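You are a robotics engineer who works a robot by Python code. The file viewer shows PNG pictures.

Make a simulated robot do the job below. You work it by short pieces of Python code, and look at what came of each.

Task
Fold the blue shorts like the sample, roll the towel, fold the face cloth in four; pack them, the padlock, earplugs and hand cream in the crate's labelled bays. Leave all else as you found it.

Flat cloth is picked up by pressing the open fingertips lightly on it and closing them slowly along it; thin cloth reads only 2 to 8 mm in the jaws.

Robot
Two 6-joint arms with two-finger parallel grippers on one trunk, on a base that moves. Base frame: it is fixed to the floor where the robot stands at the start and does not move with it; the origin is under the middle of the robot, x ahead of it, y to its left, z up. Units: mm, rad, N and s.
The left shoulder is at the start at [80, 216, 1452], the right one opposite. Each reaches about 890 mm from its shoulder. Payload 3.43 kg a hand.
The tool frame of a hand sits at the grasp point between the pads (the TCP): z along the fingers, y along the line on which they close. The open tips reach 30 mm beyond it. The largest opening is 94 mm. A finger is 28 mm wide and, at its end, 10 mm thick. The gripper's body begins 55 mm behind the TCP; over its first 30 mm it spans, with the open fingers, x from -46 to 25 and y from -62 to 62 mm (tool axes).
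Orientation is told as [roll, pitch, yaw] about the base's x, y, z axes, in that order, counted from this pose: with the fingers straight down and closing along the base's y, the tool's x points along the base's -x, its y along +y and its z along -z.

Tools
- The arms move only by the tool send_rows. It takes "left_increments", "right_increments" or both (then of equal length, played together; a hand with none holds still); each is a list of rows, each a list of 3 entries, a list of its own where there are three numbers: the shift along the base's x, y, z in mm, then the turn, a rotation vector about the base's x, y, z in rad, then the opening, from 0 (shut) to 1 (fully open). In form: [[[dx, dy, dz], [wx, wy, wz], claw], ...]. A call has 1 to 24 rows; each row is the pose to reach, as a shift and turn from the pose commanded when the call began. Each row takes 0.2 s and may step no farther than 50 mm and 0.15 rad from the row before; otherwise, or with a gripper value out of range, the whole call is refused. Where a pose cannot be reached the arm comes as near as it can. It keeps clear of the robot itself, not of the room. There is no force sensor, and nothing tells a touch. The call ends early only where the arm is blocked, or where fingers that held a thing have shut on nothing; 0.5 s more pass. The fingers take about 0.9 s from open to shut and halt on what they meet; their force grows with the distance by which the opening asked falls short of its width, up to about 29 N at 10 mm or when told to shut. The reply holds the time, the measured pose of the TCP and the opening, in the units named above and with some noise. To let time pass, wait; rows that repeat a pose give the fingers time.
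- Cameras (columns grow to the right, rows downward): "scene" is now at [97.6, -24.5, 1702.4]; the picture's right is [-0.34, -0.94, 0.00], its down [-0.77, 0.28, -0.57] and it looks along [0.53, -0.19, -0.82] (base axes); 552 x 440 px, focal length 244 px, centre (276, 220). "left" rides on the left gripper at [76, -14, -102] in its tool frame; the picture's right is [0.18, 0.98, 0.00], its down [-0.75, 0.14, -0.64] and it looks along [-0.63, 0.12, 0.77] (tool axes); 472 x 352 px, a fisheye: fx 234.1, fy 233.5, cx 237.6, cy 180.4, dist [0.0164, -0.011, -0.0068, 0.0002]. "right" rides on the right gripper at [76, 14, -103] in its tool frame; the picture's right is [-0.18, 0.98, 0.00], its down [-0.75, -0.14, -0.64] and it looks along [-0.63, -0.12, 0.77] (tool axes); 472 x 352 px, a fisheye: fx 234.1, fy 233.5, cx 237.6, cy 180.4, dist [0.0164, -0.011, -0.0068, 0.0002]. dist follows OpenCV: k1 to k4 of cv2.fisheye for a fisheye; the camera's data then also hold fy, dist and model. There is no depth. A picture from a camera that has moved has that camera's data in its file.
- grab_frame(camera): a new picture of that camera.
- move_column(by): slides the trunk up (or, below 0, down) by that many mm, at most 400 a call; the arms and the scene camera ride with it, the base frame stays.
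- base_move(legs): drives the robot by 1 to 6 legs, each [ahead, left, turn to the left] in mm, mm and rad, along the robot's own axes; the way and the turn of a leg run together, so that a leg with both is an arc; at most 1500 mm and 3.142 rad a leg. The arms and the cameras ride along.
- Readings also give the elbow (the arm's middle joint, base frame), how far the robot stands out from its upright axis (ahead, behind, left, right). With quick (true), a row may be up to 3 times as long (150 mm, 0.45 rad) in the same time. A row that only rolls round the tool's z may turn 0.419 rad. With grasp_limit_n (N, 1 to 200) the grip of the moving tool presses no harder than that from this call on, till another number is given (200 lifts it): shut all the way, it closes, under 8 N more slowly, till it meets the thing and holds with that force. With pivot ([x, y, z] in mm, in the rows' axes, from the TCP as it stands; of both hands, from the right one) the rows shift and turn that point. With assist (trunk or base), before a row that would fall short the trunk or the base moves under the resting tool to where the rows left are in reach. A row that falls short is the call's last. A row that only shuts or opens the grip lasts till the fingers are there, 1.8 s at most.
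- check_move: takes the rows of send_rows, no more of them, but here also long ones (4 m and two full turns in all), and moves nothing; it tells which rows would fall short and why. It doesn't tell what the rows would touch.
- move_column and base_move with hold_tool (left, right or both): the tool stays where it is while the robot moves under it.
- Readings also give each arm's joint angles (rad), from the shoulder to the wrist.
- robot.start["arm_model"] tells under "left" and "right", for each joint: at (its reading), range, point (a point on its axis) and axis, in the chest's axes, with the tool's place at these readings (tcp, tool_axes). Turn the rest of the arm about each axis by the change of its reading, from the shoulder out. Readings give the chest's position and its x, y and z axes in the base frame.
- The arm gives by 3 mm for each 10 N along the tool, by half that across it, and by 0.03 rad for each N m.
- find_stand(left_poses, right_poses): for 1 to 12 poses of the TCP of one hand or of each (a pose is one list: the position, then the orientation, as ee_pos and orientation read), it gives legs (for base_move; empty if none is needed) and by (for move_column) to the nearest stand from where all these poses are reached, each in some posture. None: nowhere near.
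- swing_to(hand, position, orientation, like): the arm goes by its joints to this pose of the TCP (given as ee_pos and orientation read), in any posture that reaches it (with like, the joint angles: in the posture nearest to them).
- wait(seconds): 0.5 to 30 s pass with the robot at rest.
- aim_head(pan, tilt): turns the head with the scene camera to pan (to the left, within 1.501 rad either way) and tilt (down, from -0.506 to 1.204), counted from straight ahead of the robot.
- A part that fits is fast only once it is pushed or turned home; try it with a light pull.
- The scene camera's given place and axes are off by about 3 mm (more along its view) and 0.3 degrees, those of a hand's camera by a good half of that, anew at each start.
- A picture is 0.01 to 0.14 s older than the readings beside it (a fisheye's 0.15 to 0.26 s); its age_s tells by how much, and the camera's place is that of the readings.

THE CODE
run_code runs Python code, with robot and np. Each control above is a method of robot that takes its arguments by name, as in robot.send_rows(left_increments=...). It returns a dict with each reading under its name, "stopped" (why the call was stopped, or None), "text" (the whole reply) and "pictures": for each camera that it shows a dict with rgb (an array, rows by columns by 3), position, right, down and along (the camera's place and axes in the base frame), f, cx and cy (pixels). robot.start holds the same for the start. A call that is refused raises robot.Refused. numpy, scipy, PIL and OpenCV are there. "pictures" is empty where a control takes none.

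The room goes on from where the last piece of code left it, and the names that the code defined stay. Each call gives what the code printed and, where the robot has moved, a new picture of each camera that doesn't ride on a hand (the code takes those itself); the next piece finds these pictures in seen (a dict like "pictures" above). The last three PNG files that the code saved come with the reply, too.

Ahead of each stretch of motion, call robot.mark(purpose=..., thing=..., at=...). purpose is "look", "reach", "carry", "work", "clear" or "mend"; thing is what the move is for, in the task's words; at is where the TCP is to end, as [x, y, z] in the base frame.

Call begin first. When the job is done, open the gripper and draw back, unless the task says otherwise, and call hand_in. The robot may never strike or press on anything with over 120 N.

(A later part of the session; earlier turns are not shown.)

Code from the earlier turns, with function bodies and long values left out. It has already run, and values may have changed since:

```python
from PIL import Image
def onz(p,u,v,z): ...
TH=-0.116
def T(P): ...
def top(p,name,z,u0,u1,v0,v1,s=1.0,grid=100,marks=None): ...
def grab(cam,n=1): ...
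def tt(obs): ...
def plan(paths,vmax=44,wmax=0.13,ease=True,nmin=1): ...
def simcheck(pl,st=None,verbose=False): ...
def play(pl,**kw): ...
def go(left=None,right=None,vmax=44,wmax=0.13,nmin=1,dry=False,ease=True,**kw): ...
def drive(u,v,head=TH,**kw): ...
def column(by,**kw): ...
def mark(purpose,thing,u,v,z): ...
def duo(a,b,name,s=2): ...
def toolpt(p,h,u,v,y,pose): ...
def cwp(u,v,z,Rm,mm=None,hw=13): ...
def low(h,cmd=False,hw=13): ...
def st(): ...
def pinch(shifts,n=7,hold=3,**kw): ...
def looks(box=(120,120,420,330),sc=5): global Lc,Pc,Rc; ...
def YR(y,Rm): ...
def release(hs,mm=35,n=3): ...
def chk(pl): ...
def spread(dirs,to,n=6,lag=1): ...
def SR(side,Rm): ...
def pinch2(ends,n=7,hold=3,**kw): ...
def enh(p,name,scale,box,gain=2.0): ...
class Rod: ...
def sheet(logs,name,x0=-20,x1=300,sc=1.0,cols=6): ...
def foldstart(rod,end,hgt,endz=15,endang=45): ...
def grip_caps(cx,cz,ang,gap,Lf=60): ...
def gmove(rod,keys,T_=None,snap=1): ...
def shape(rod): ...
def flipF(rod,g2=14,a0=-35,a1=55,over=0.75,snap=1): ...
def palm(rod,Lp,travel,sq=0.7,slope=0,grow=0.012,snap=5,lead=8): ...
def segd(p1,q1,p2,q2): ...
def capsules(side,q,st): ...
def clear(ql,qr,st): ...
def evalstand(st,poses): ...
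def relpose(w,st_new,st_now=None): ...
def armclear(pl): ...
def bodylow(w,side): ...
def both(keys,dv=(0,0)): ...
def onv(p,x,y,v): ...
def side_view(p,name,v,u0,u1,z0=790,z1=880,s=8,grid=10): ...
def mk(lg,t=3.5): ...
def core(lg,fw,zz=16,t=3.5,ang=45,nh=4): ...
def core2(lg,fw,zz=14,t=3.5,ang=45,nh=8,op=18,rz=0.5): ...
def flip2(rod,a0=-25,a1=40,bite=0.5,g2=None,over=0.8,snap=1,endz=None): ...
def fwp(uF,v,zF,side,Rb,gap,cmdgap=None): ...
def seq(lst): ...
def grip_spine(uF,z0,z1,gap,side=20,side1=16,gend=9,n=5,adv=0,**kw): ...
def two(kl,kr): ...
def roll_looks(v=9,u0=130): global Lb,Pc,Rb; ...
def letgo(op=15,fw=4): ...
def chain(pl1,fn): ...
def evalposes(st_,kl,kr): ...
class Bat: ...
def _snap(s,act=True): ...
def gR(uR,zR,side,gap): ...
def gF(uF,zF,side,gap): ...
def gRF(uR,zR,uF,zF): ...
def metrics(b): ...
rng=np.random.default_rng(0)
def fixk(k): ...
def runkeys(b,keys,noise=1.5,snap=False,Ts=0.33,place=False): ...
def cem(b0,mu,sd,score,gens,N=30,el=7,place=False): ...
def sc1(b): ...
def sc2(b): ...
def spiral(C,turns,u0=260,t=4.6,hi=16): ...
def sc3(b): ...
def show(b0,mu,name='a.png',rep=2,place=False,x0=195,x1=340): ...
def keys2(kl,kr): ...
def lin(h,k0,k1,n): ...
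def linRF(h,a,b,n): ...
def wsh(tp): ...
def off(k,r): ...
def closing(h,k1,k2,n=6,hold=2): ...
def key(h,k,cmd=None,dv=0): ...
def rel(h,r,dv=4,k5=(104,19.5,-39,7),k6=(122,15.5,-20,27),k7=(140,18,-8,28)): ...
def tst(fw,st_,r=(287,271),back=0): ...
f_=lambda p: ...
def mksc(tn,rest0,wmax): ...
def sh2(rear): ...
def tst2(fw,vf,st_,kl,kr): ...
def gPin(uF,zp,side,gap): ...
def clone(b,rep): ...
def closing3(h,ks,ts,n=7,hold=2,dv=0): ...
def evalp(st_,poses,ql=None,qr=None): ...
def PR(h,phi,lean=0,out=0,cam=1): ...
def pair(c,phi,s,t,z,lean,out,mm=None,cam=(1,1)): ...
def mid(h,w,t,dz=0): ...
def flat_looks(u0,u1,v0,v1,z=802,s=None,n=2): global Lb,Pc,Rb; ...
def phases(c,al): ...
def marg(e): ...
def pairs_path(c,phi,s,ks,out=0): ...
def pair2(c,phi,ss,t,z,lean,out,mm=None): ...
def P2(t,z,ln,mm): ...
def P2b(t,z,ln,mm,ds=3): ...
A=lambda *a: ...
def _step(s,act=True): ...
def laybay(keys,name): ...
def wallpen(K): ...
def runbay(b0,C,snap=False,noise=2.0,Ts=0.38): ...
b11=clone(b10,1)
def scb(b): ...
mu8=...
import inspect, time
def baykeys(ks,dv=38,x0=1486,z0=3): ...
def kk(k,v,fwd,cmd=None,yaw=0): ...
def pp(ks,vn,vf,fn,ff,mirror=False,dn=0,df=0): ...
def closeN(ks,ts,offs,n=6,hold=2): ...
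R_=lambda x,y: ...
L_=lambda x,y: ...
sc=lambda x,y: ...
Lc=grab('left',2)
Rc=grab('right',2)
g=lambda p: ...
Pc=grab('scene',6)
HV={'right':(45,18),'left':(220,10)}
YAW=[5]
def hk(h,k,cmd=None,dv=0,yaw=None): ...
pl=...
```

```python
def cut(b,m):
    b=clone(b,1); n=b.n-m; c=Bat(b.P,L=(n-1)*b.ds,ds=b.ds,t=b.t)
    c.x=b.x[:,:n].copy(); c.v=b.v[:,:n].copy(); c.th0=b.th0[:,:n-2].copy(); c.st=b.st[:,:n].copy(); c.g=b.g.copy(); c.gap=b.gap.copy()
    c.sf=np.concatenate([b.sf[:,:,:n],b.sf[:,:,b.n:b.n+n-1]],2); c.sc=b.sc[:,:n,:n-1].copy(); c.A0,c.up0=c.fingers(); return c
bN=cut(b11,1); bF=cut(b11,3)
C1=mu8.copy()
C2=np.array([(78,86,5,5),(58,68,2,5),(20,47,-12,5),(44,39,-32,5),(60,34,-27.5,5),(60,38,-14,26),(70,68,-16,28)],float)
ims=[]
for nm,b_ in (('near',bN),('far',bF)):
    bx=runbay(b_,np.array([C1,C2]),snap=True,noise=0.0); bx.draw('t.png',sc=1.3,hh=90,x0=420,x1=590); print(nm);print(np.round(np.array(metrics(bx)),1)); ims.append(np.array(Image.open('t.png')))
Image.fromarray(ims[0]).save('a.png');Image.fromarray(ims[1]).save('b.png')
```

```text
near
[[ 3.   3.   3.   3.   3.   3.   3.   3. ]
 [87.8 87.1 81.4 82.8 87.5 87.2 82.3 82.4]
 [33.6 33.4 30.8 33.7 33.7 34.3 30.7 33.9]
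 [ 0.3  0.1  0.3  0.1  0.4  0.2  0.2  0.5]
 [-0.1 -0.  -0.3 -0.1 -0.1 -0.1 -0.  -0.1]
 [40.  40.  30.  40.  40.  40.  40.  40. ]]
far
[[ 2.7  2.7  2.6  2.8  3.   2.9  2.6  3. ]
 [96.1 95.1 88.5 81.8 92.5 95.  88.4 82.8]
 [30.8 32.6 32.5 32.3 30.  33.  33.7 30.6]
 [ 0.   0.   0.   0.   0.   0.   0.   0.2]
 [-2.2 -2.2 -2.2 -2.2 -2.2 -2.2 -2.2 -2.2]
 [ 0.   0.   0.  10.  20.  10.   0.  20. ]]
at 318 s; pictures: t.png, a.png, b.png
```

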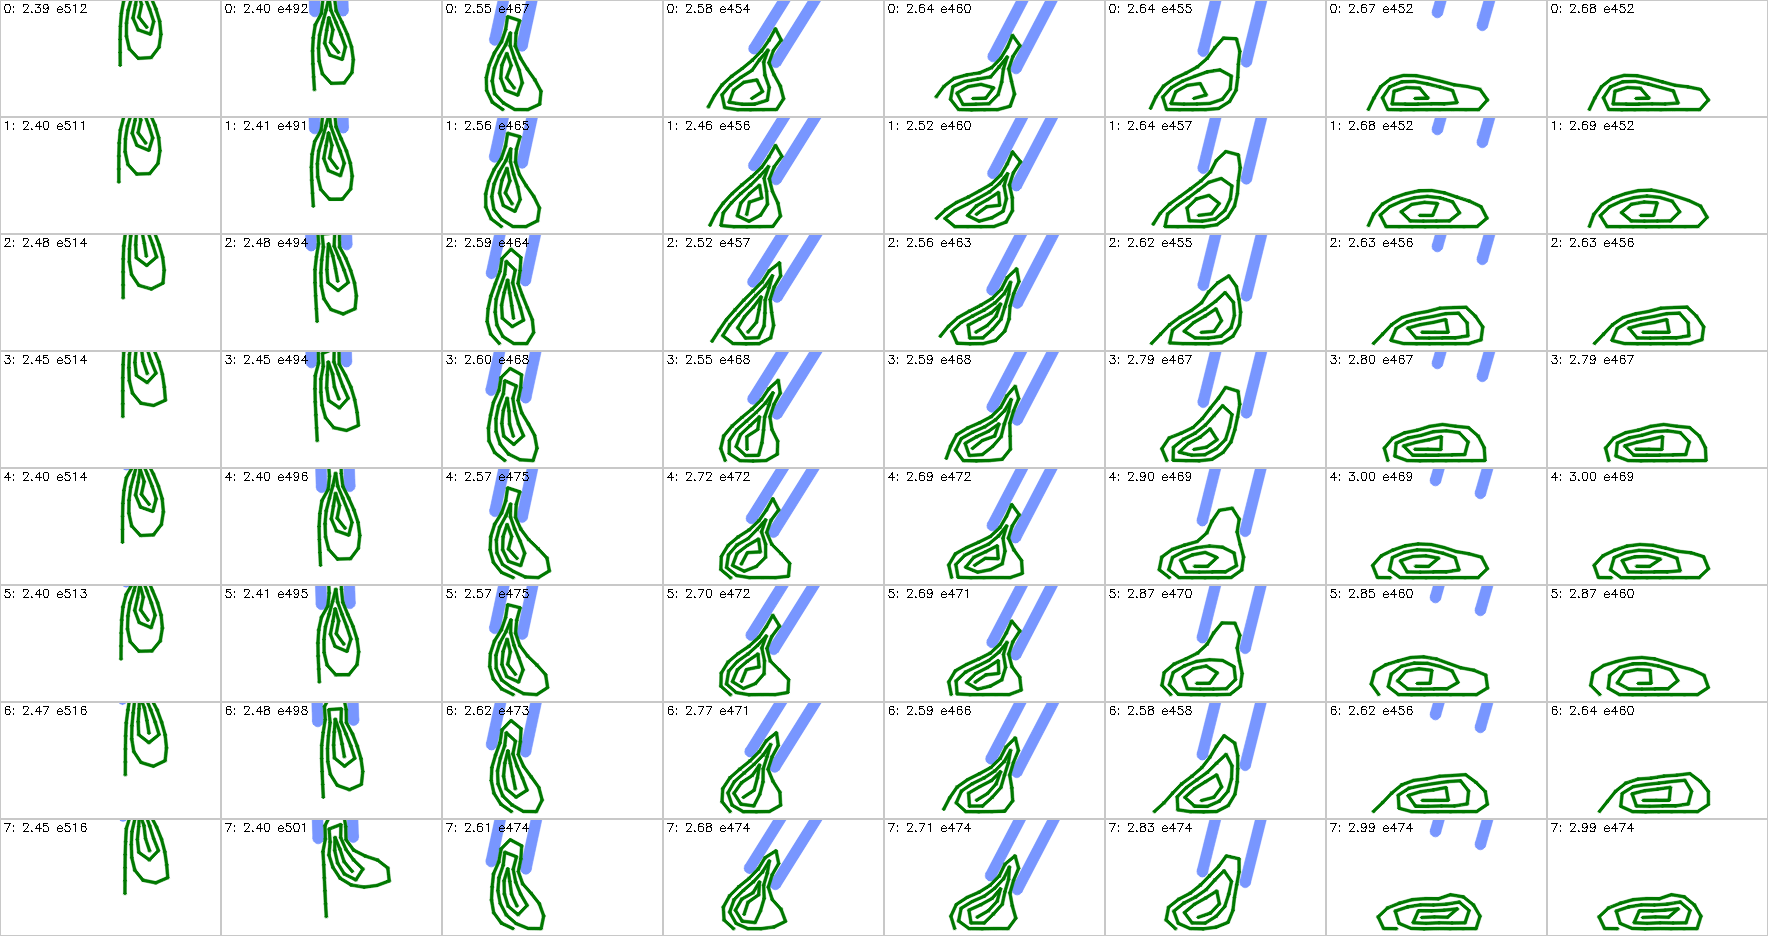

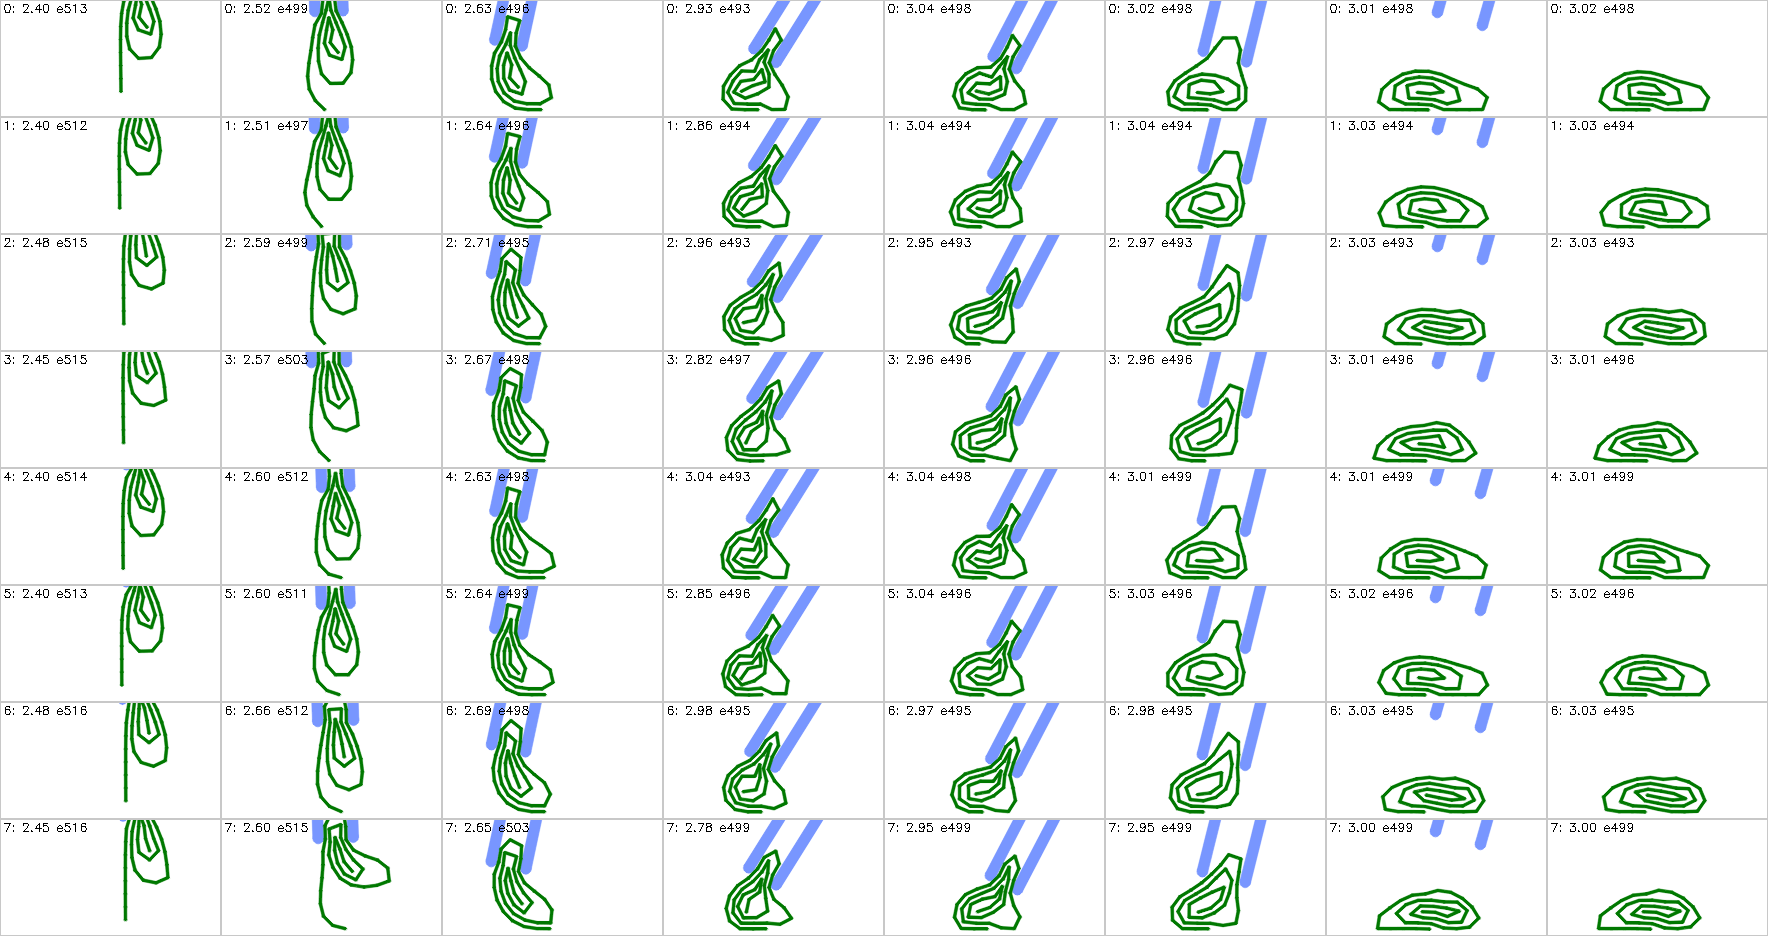

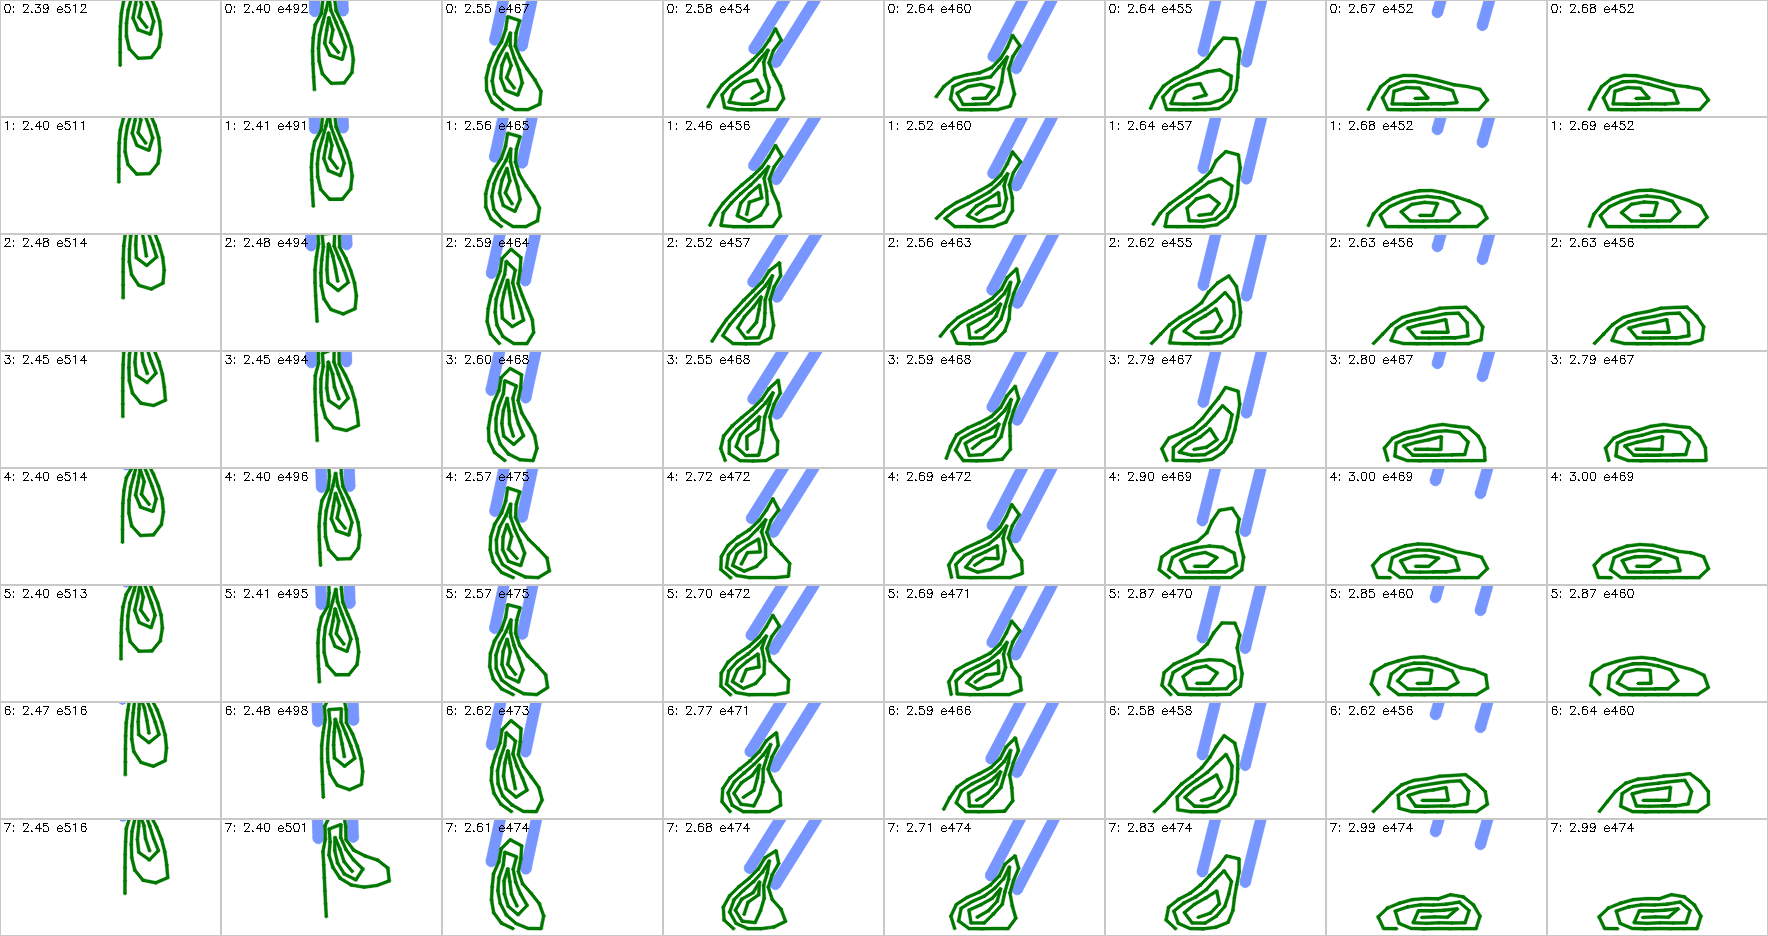

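```python
def runbay2(b0,C,snap=False,noise=2.0,Ts=0.38):
    N=len(C); b=clone(b0,N); b.log=[]; b.walls=[(448,32),(549,32)]; K=np.repeat(C,b0.K,0)+[450,0,0,0]; K[:,:,0]+=rng.normal(0,noise,(b.K,1)); K[:,:,1]+=rng.normal(0,noise,(b.K,1))
    for j in range(K.shape[1]): b.move(K[:,j],Ts,snap)
    b.move(b.g+[0,40,0,0],0.25,False); b.rest(0.6,snap); return b
def scb2(b):
    turn=b.th.sum(1)/2/np.pi; rev=np.maximum(0,-b.th-0.12).sum(1); w=np.ptp(b.x.real,axis=1)+b.t; under=metrics(b)[5]
    out=np.maximum(0,b.x.real.max(1)-546)+np.maximum(0,451-b.x.real.min(1))
    return np.minimum(turn,3.0)-0.12*rev-0.012*np.maximum(0,w-80)+0.005*np.minimum(under,30)-0.03*out
mu9=np.array([(76,84,5,5),(55,62,2,5),(20,45,-10,5),(42,38,-30,5),(58,33,-27.5,5),(59,37,-14,26),(69,68,-16,28)],float)
sd9=np.array([(5,5,4,0),(7,6,6,0),(5,4,8,0),(7,4,6,0),(5,3,6,0),(4,3,6,2),(5,4,4,0)],float)
def gen9(n,N=20,el=6):
    global mu9,sd9
    for g in range(n):
        t0=time.time(); c=mu9+sd9*rng.normal(size=(N,)+mu9.shape); c[0]=mu9; c[:,:,2]=np.clip(c[:,:,2],-34,25); c[:,:,0]=np.clip(c[:,:,0],18,85)
        s=np.hstack([np.nan_to_num(scb2(runbay2(b_,c)),nan=0).reshape(N,4) for b_ in (bN,bF)]); v=s.mean(1)-0.4*s.std(1); i=np.argsort(-v)[:el]
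        print('mean cand',v[0].round(2),s[0].round(2),'best',v[i[0]].round(2),'med',np.median(v).round(2),round(time.time()-t0),flush=True)
        mu9=0.25*mu9+0.75*c[i].mean(0); sd9=0.7*sd9+0.3*(c[i].std(0)+0.1*sd9)
gen9(3); print(mu9.round(0))
```

```text
mean cand 2.81 [2.53 3.03 3.1  3.06 3.01 2.52 2.92 3.02] best 3.02 med 2.69 28
mean cand 3.04 [3.02 3.04 3.08 3.06 3.03 3.06 3.03 3.07] best 3.05 med 2.7 28
mean cand 3.04 [3.02 3.08 3.1  3.04 3.04 3.06 3.05 3.02] best 3.04 med 2.75 29
[[ 74.  87.   3.   5.]
 [ 57.  62.   1.   5.]
 [ 21.  41.  -8.   5.]
 [ 40.  41. -26.   5.]
 [ 55.  34. -27.   5.]
 [ 59.  35. -18.  27.]
 [ 67.  67. -13.  28.]]
at 318 s; pictures: none, as the robot has not moved
```

```python
gen9(4); print(mu9.round(0))
ims=[]
for nm,b_ in (('near',bN),('far',bF)):
    bx=runbay2(b_,np.array([mu9]),snap=True,noise=0.0); bx.draw('a.png',sc=1.3,hh=90,x0=420,x1=590); print(nm);print(np.round(np.array(metrics(bx)),1)); ims.append(np.array(Image.open('a.png')))
Image.fromarray(np.vstack(ims)).save('a.png')
# robustness to offsets
D=[(0,0),(4,0),(-4,0),(0,4),(0,-4),(0,8),(0,-8)]
c=np.array([mu9+[a,b_,0,0] for a,b_ in D])
s=np.hstack([scb2(runbay2(b_,c,noise=0)).reshape(len(D),4) for b_ in (bN,bF)]); 
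for d,x in zip(D,s): print(d,x.round(2))
```

```text
mean cand 3.05 [3.06 3.07 3.1  3.04 3.02 3.05 3.1  3.07] best 3.06 med 2.75 30
mean cand 2.93 [2.51 3.07 3.07 3.05 3.07 3.1  3.1  3.08] best 3.04 med 2.77 29
mean cand 2.82 [2.5  3.07 3.09 2.85 2.54 3.1  3.11 3.08] best 3.05 med 2.68 28
mean cand 2.84 [2.51 3.05 3.08 3.06 2.51 3.09 3.11 3.09] best 3.05 med 2.84 29
[[ 78.  88.   3.   5.]
 [ 56.  64.   1.   5.]
 [ 21.  41.  -5.   5.]
 [ 41.  40. -26.   5.]
 [ 53.  35. -25.   5.]
 [ 56.  35. -20.  28.]
 [ 77.  67. -14.  28.]]
near
[[ 3.   3.   3.   3. ]
 [87.9 84.7 81.4 81.7]
 [34.4 36.1 34.6 33.7]
 [ 0.1  0.1  0.3  0.6]
 [-0.1 -0.1 -0.  -0.1]
 [50.  50.  50.  50. ]]
far
[[ 3.   3.1  3.   3. ]
 [90.3 87.8 82.2 86. ]
 [30.2 33.9 31.  29.6]
 [ 0.   0.   0.1  0. ]
 [-0.2 -0.2 -0.1 -0.2]
 [30.  30.  30.  30. ]]
(0, 0) [3.04 3.09 3.1  3.04 3.03 3.06 3.11 3.08]
(4, 0) [3.05 3.09 3.1  3.04 3.06 3.07 3.11 3.08]
(-4, 0) [3.04 3.09 3.1  3.04 3.01 3.06 3.11 3.08]
(0, 4) [3.04 3.04 3.08 3.05 3.01 3.03 3.1  3.1 ]
(0, -4) [3.07 3.07 3.09 2.76 2.53 3.1  3.08 3.08]
(0, 8) [3.04 3.05 3.12 3.11 2.36 2.03 2.46 3.05]
(0, -8) [2.55 3.09 1.74 2.42 3.07 3.09 3.11 2.37]
at 318 s; pictures: a.png
```

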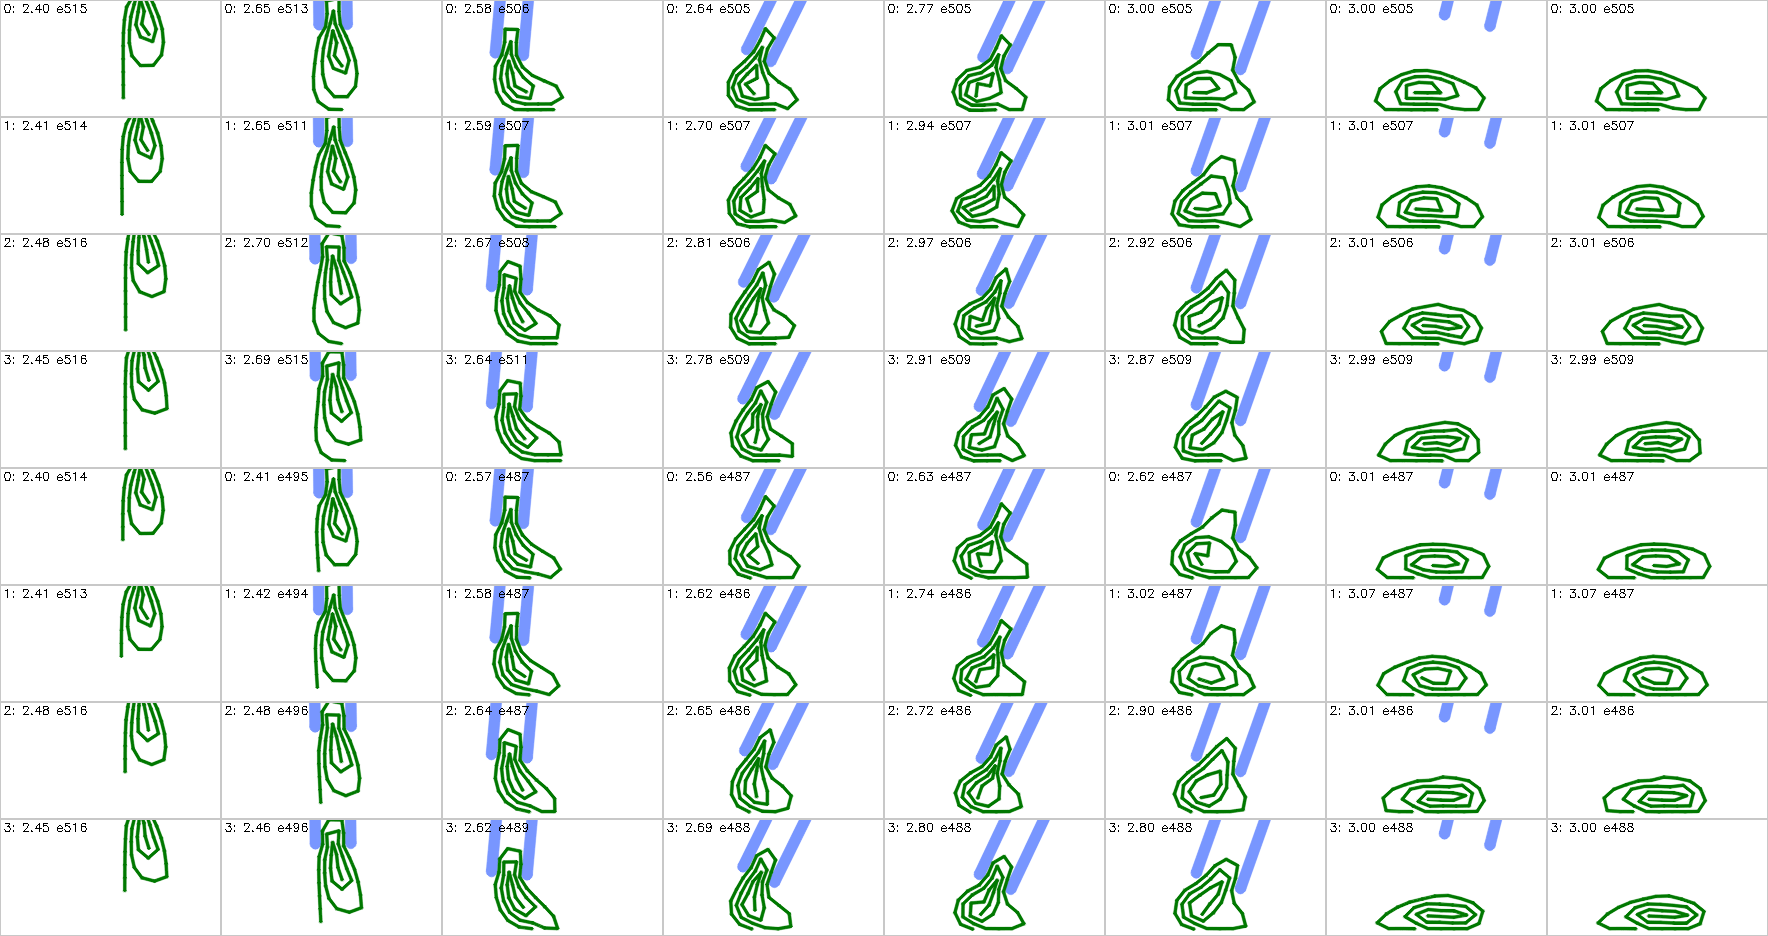

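```python
X0=np.array([1474,3.5,0,0])
K9=[np.array(k,float)+X0 for k in [(84,130,5,5),(78,88,3,5),(56,64,1,5),(22,41,-5,5)]]
pl=go(left=[hk('left',k,0,40) for k in K9],right=[hk('right',k,0,40) for k in K9],vmax=19,dry=True); armclear(pl)
def bay_looks(v=None):
    global Lc,Rc,Pc
    Lc=grab('left',2);Rc=grab('right',2);Pc=grab('scene',3);duo(Lc,Rc,'a.png')
    side_view(Rc,'c.png',v or low('right')[1]-42,1450,1600,790,900,s=8)
    Image.fromarray(np.hstack([top(p,None,820,1420,1660,-20,420,2.4,20) for p in (Lc,Rc,Pc)])).save('b.png')
if chk(pl):
    play(pl); st(); bay_looks()
```

```text
left rows 11 ik err [0, 0, 0, 0, 0, 0, 0, 0, 0, 0, 0] min elbow z 1137 max dq 0.06 end q [-0.22  0.14  0.    1.36 -0.19 -1.44  0.79]
right rows 11 ik err [0, 0, 0, 0, 0, 0, 0, 0, 0, 0, 0] min elbow z 1126 max dq 0.06 end q [-0.83 -0.09  0.    1.6  -0.   -1.19  0.28]
clear [42, 43, 43, 43, 43, 43, 43, 43, 43, 43, 43]
every row is in reach
left tip [1495.4  272.4  846.8] cmd [1496.2  272.8  846.7] w 13.5 t 320.6
right tip [1495.1   97.3  848.7] cmd [1496.4   97.4  848.5] w 12.2 t 320.6
left low [1495.1  259.6  844.6] cmd [1496.   260.   844.5] w 13.5 q [-0.211, 0.136, 0.0, 1.367, -0.18, -1.435, 0.784]
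right low [1494.7   85.   844.7] cmd [1496.    85.   844.5] w 12.2 q [-0.833, -0.086, 0.0, 1.602, -0.01, -1.192, 0.29]
at 321 s; pictures: scene, a.png, c.png, b.png
```

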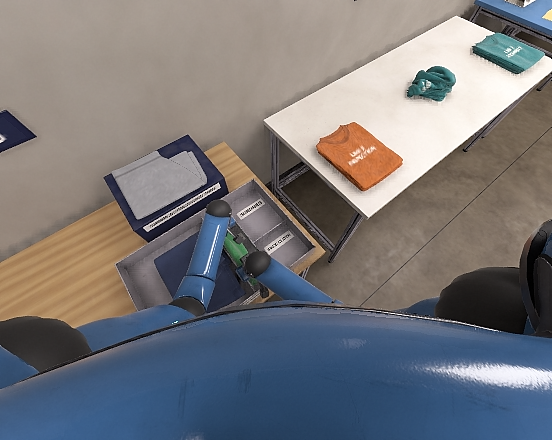

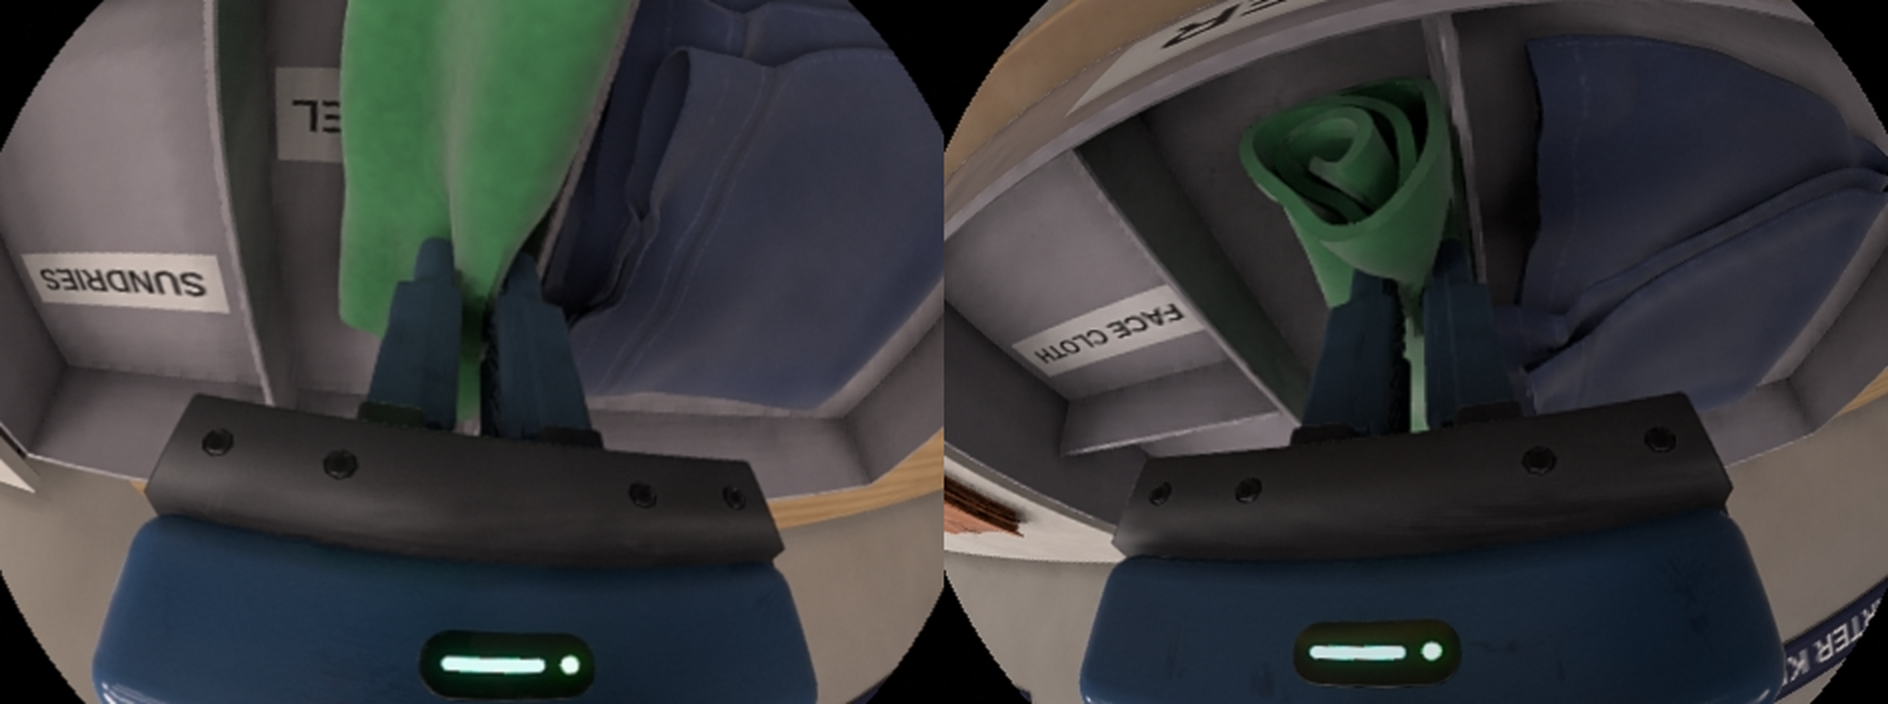

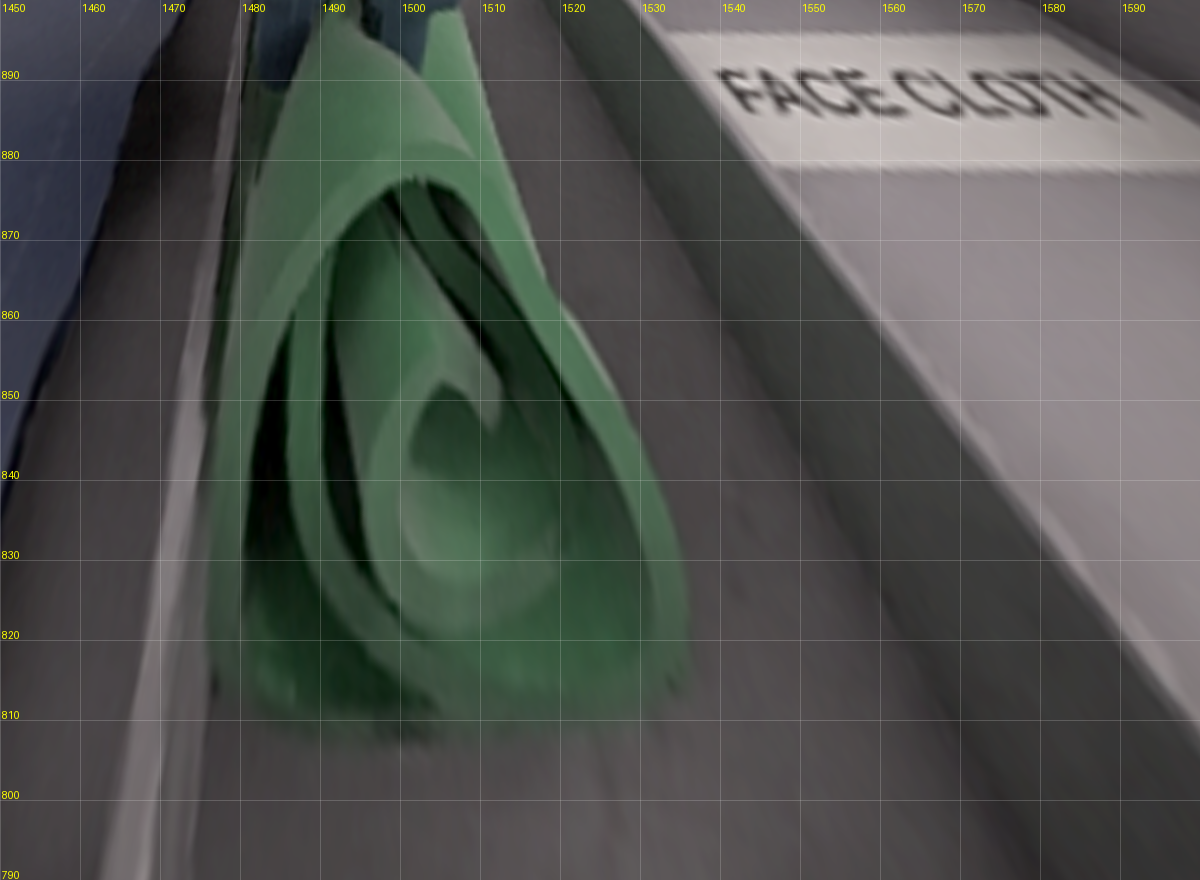

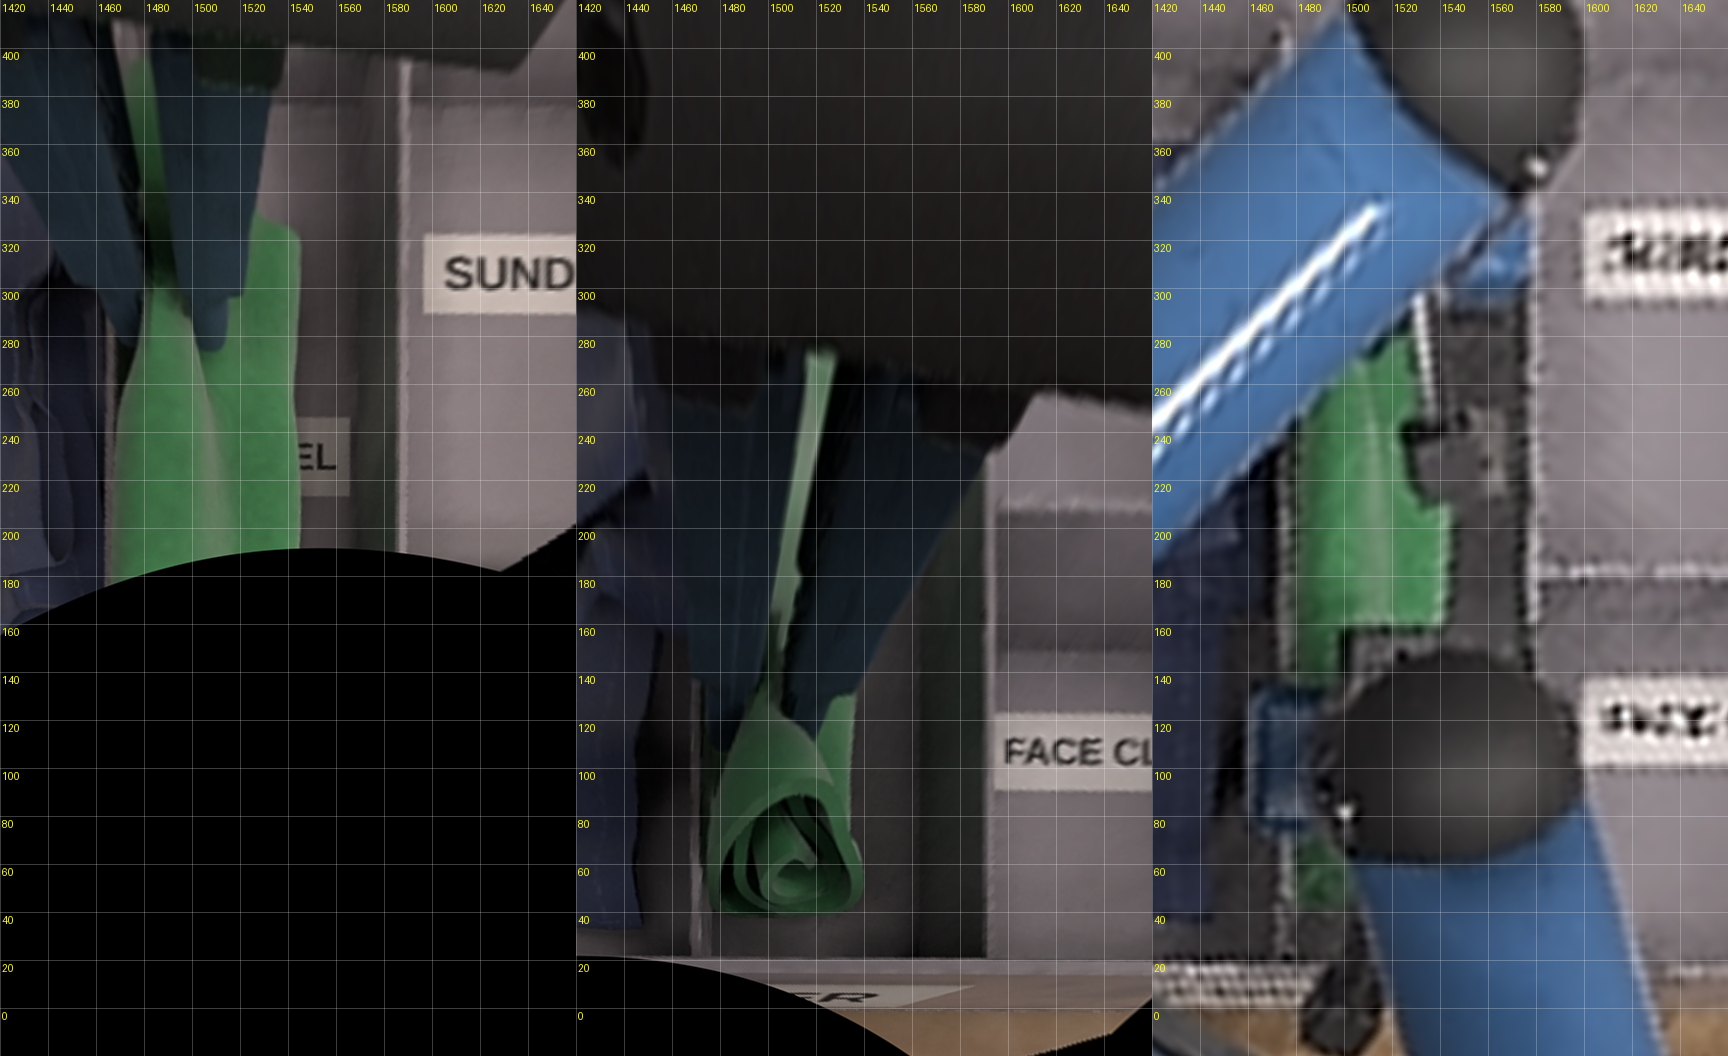

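```python
K9=[np.array(k,float)+X0 for k in [(41,40,-25,5),(54,34.5,-26,5)]]
pl=go(left=[hk('left',k,0,40) for k in K9],right=[hk('right',k,0,40) for k in K9],vmax=14,wmax=0.11,dry=True); armclear(pl)
if chk(pl):
    play(pl); st(); bay_looks()
```

```text
left rows 6 ik err [0, 0, 0, 0, 0, 0] min elbow z 1141 max dq 0.13 end q [-0.38  0.48  0.    0.75 -0.4  -1.52  0.99]
right rows 6 ik err [0, 0, 0, 0, 0, 0] min elbow z 1126 max dq 0.16 end q [-0.47 -0.1   0.    1.52  0.5  -1.17 -0.16]
clear [43, 43, 43, 43, 43, 43]
every row is in reach
left tip [1529.   271.9  840.6] cmd [1529.   272.8  840. ] w 13.2 t 322.2
right tip [1529.2   97.3  841.6] cmd [1529.8   97.4  841.6] w 11.9 t 322.2
left low [1528.1  259.1  838.6] cmd [1528.  260.  838.] w 13.2 q [-0.38, 0.476, 0.0, 0.773, -0.4, -1.524, 0.983]
right low [1527.4   84.9  838. ] cmd [1528.   85.  838.] w 11.9 q [-0.473, -0.098, 0.0, 1.522, 0.497, -1.168, -0.154]
at 322 s; pictures: scene, a.png, c.png, b.png
```

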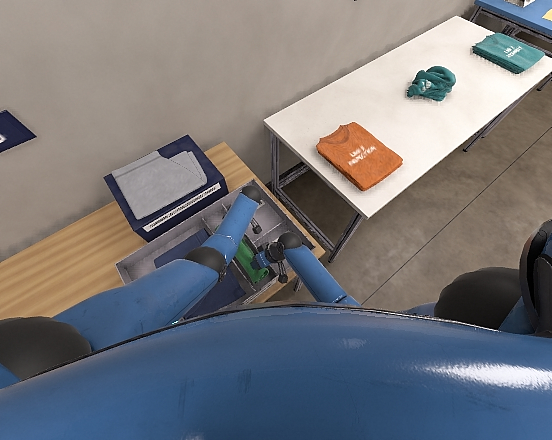

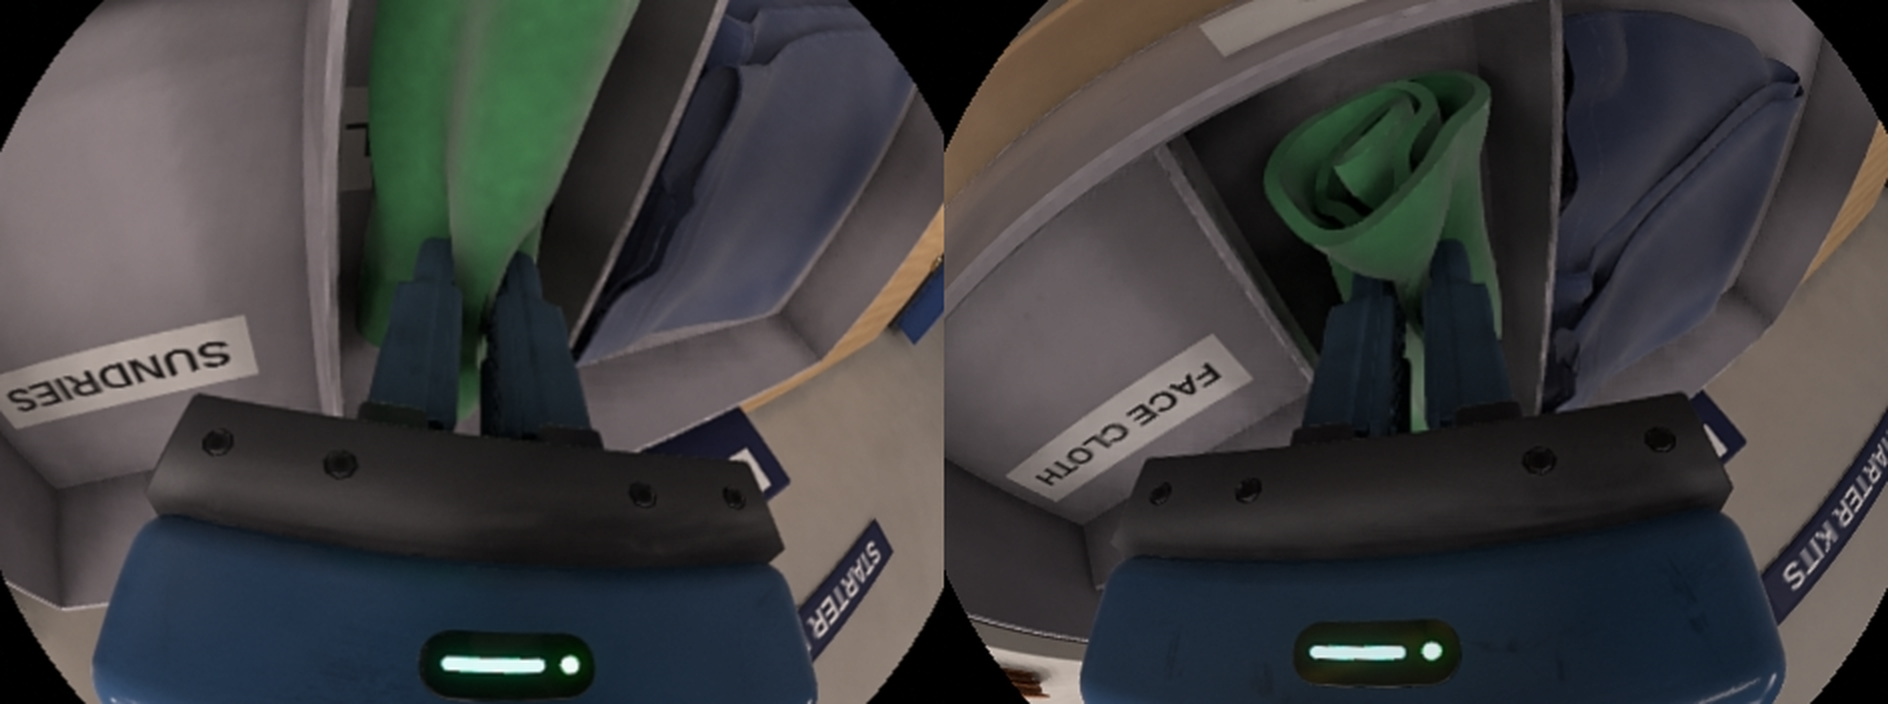

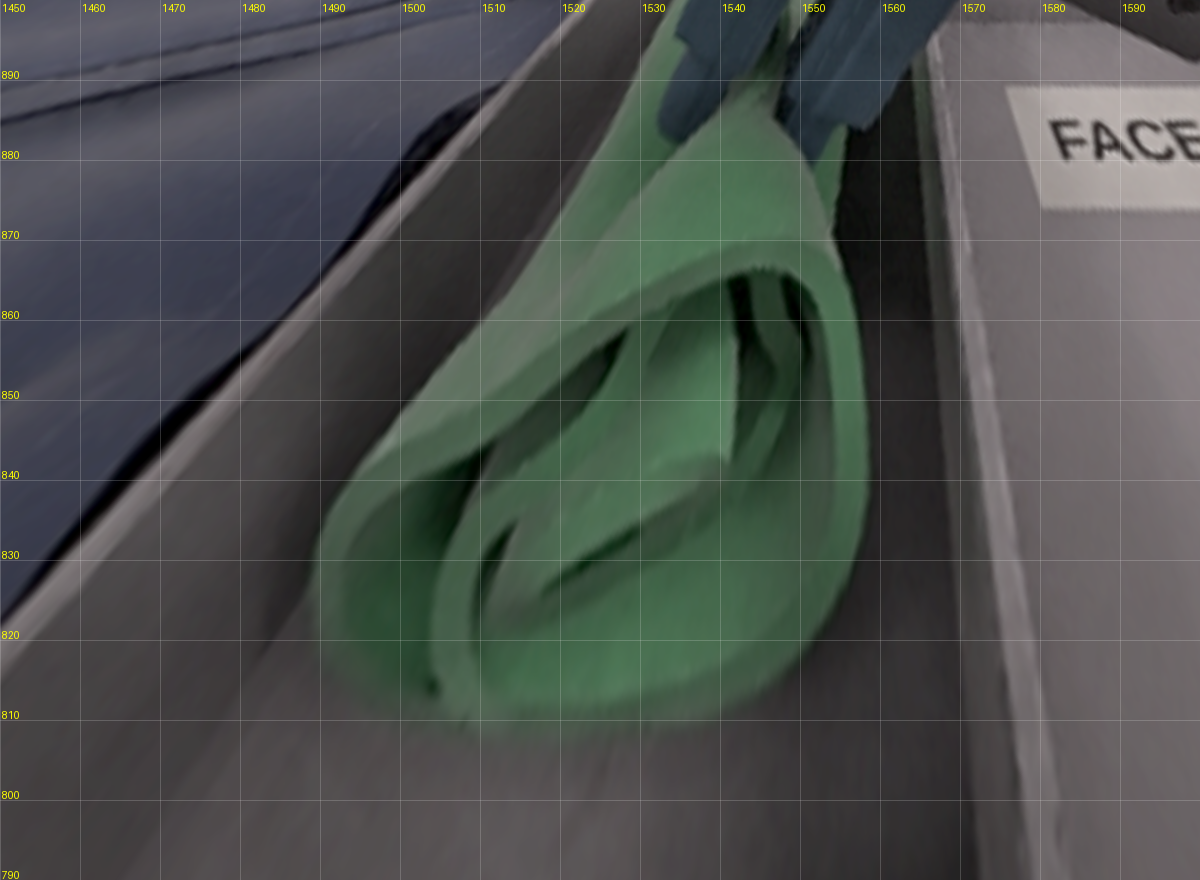

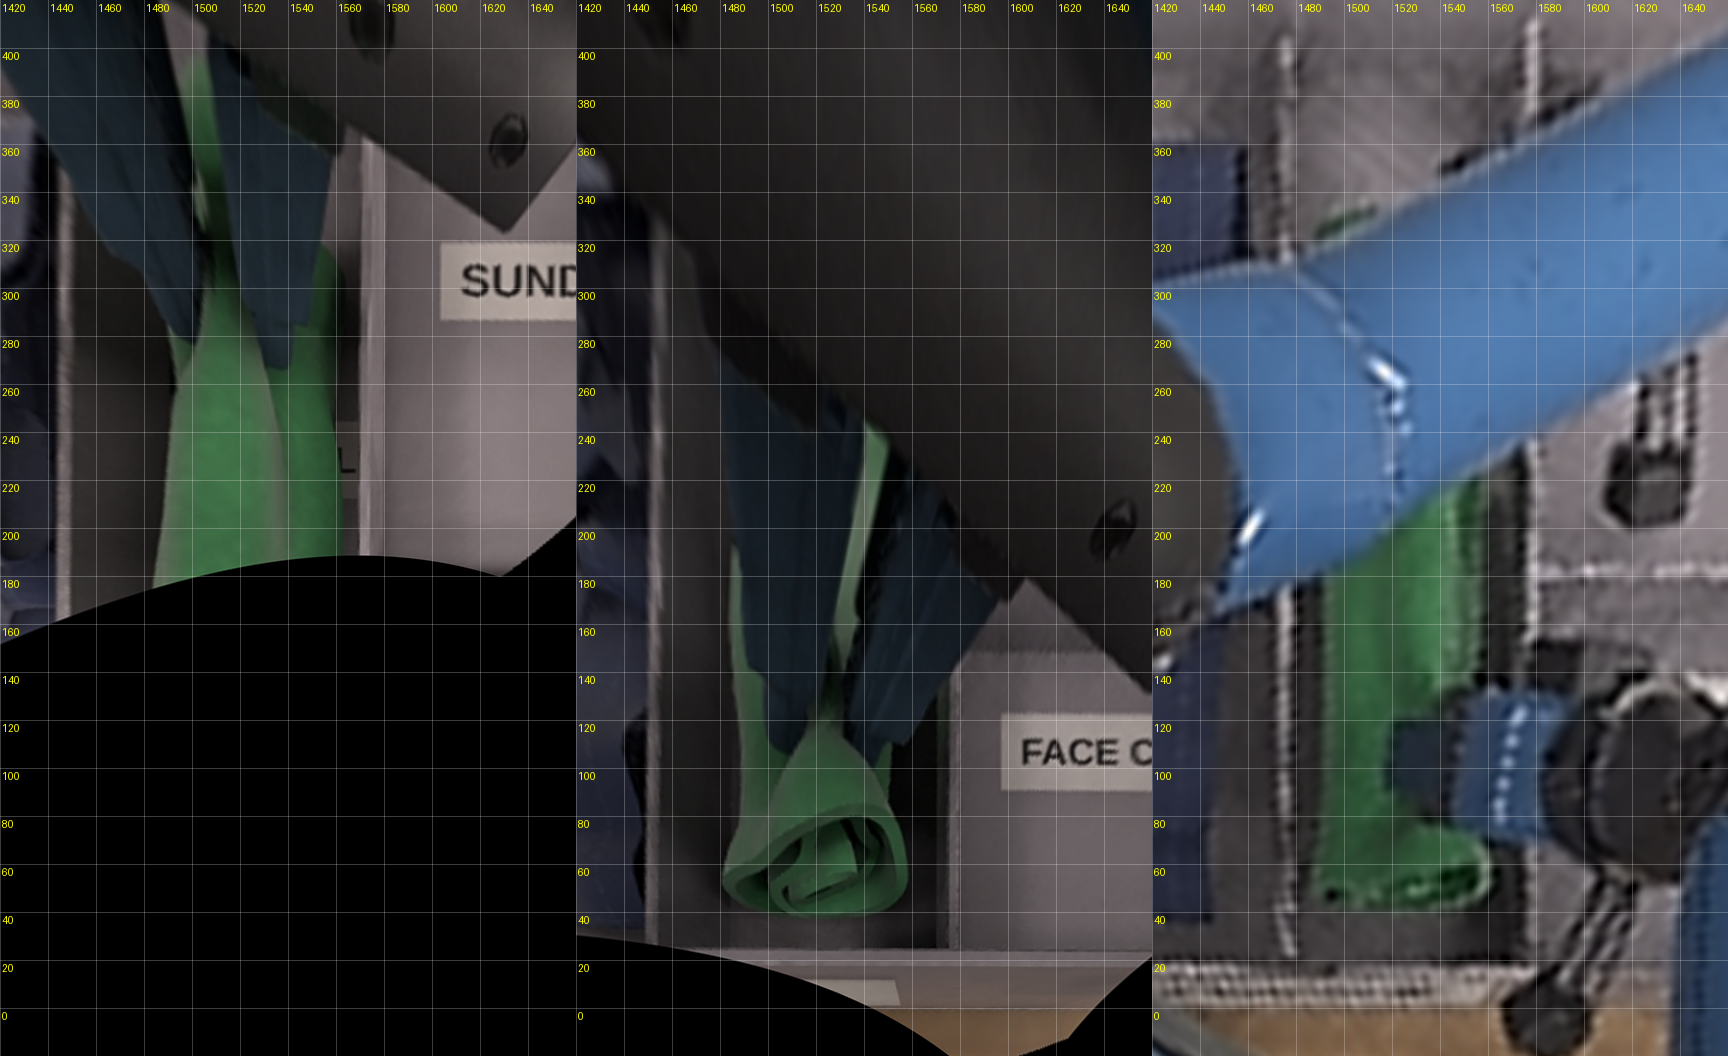

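```python
mark('clear','towel',1550,185,965)
rows=[((55,35,-24,5),17),((55.5,35,-22,5),24),((56.5,35.5,-20,5),29),((59,39,-19,5),29)]
pl1=seq([{h:hk(h,np.array(k,float)+X0,g,40) for h in HV} for k,g in rows])
pl=chain(pl1,lambda:plan({h:[hk(h,np.array((71,68,-14,0.))+X0,29,40),hk(h,np.array((76,130,-4,0.))+X0,32,36)] for h in HV},vmax=24))
simcheck(pl);armclear(pl)
if chk(pl):
    play(pl); st(); bay_looks(43)
```

```text
right rows 9 ik err [0, 0, 0, 0, 0, 0, 0, 0, 0] min elbow z 1126 max dq 0.09 end q [-0.67 -0.13  0.    1.93  0.03 -1.47  0.12]
left rows 9 ik err [0, 0, 0, 0, 0, 0, 0, 0, 0] min elbow z 1145 max dq 0.15 end q [-0.3   0.23  0.    1.53 -0.18 -1.69  0.83]
clear [43, 43, 43, 43, 43, 43, 43, 43, 43]
every row is in reach
right tip [1549.8   93.1  937.5] cmd [1550.3   93.4  937.5] w 32.0 t 324.6
left tip [1549.1  268.5  936. ] cmd [1550.2  268.8  935.8] w 32.3 t 324.6
left low [1549.   255.7  933.8] cmd [1550.   256.   933.5] w 32.3 q [-0.302, 0.227, 0.0, 1.529, -0.18, -1.696, 0.833]
right low [1549.6   80.8  933.5] cmd [1550.    81.   933.5] w 32.0 q [-0.672, -0.133, 0.0, 1.929, 0.03, -1.475, 0.119]
at 325 s; pictures: scene, a.png, c.png, b.png
```

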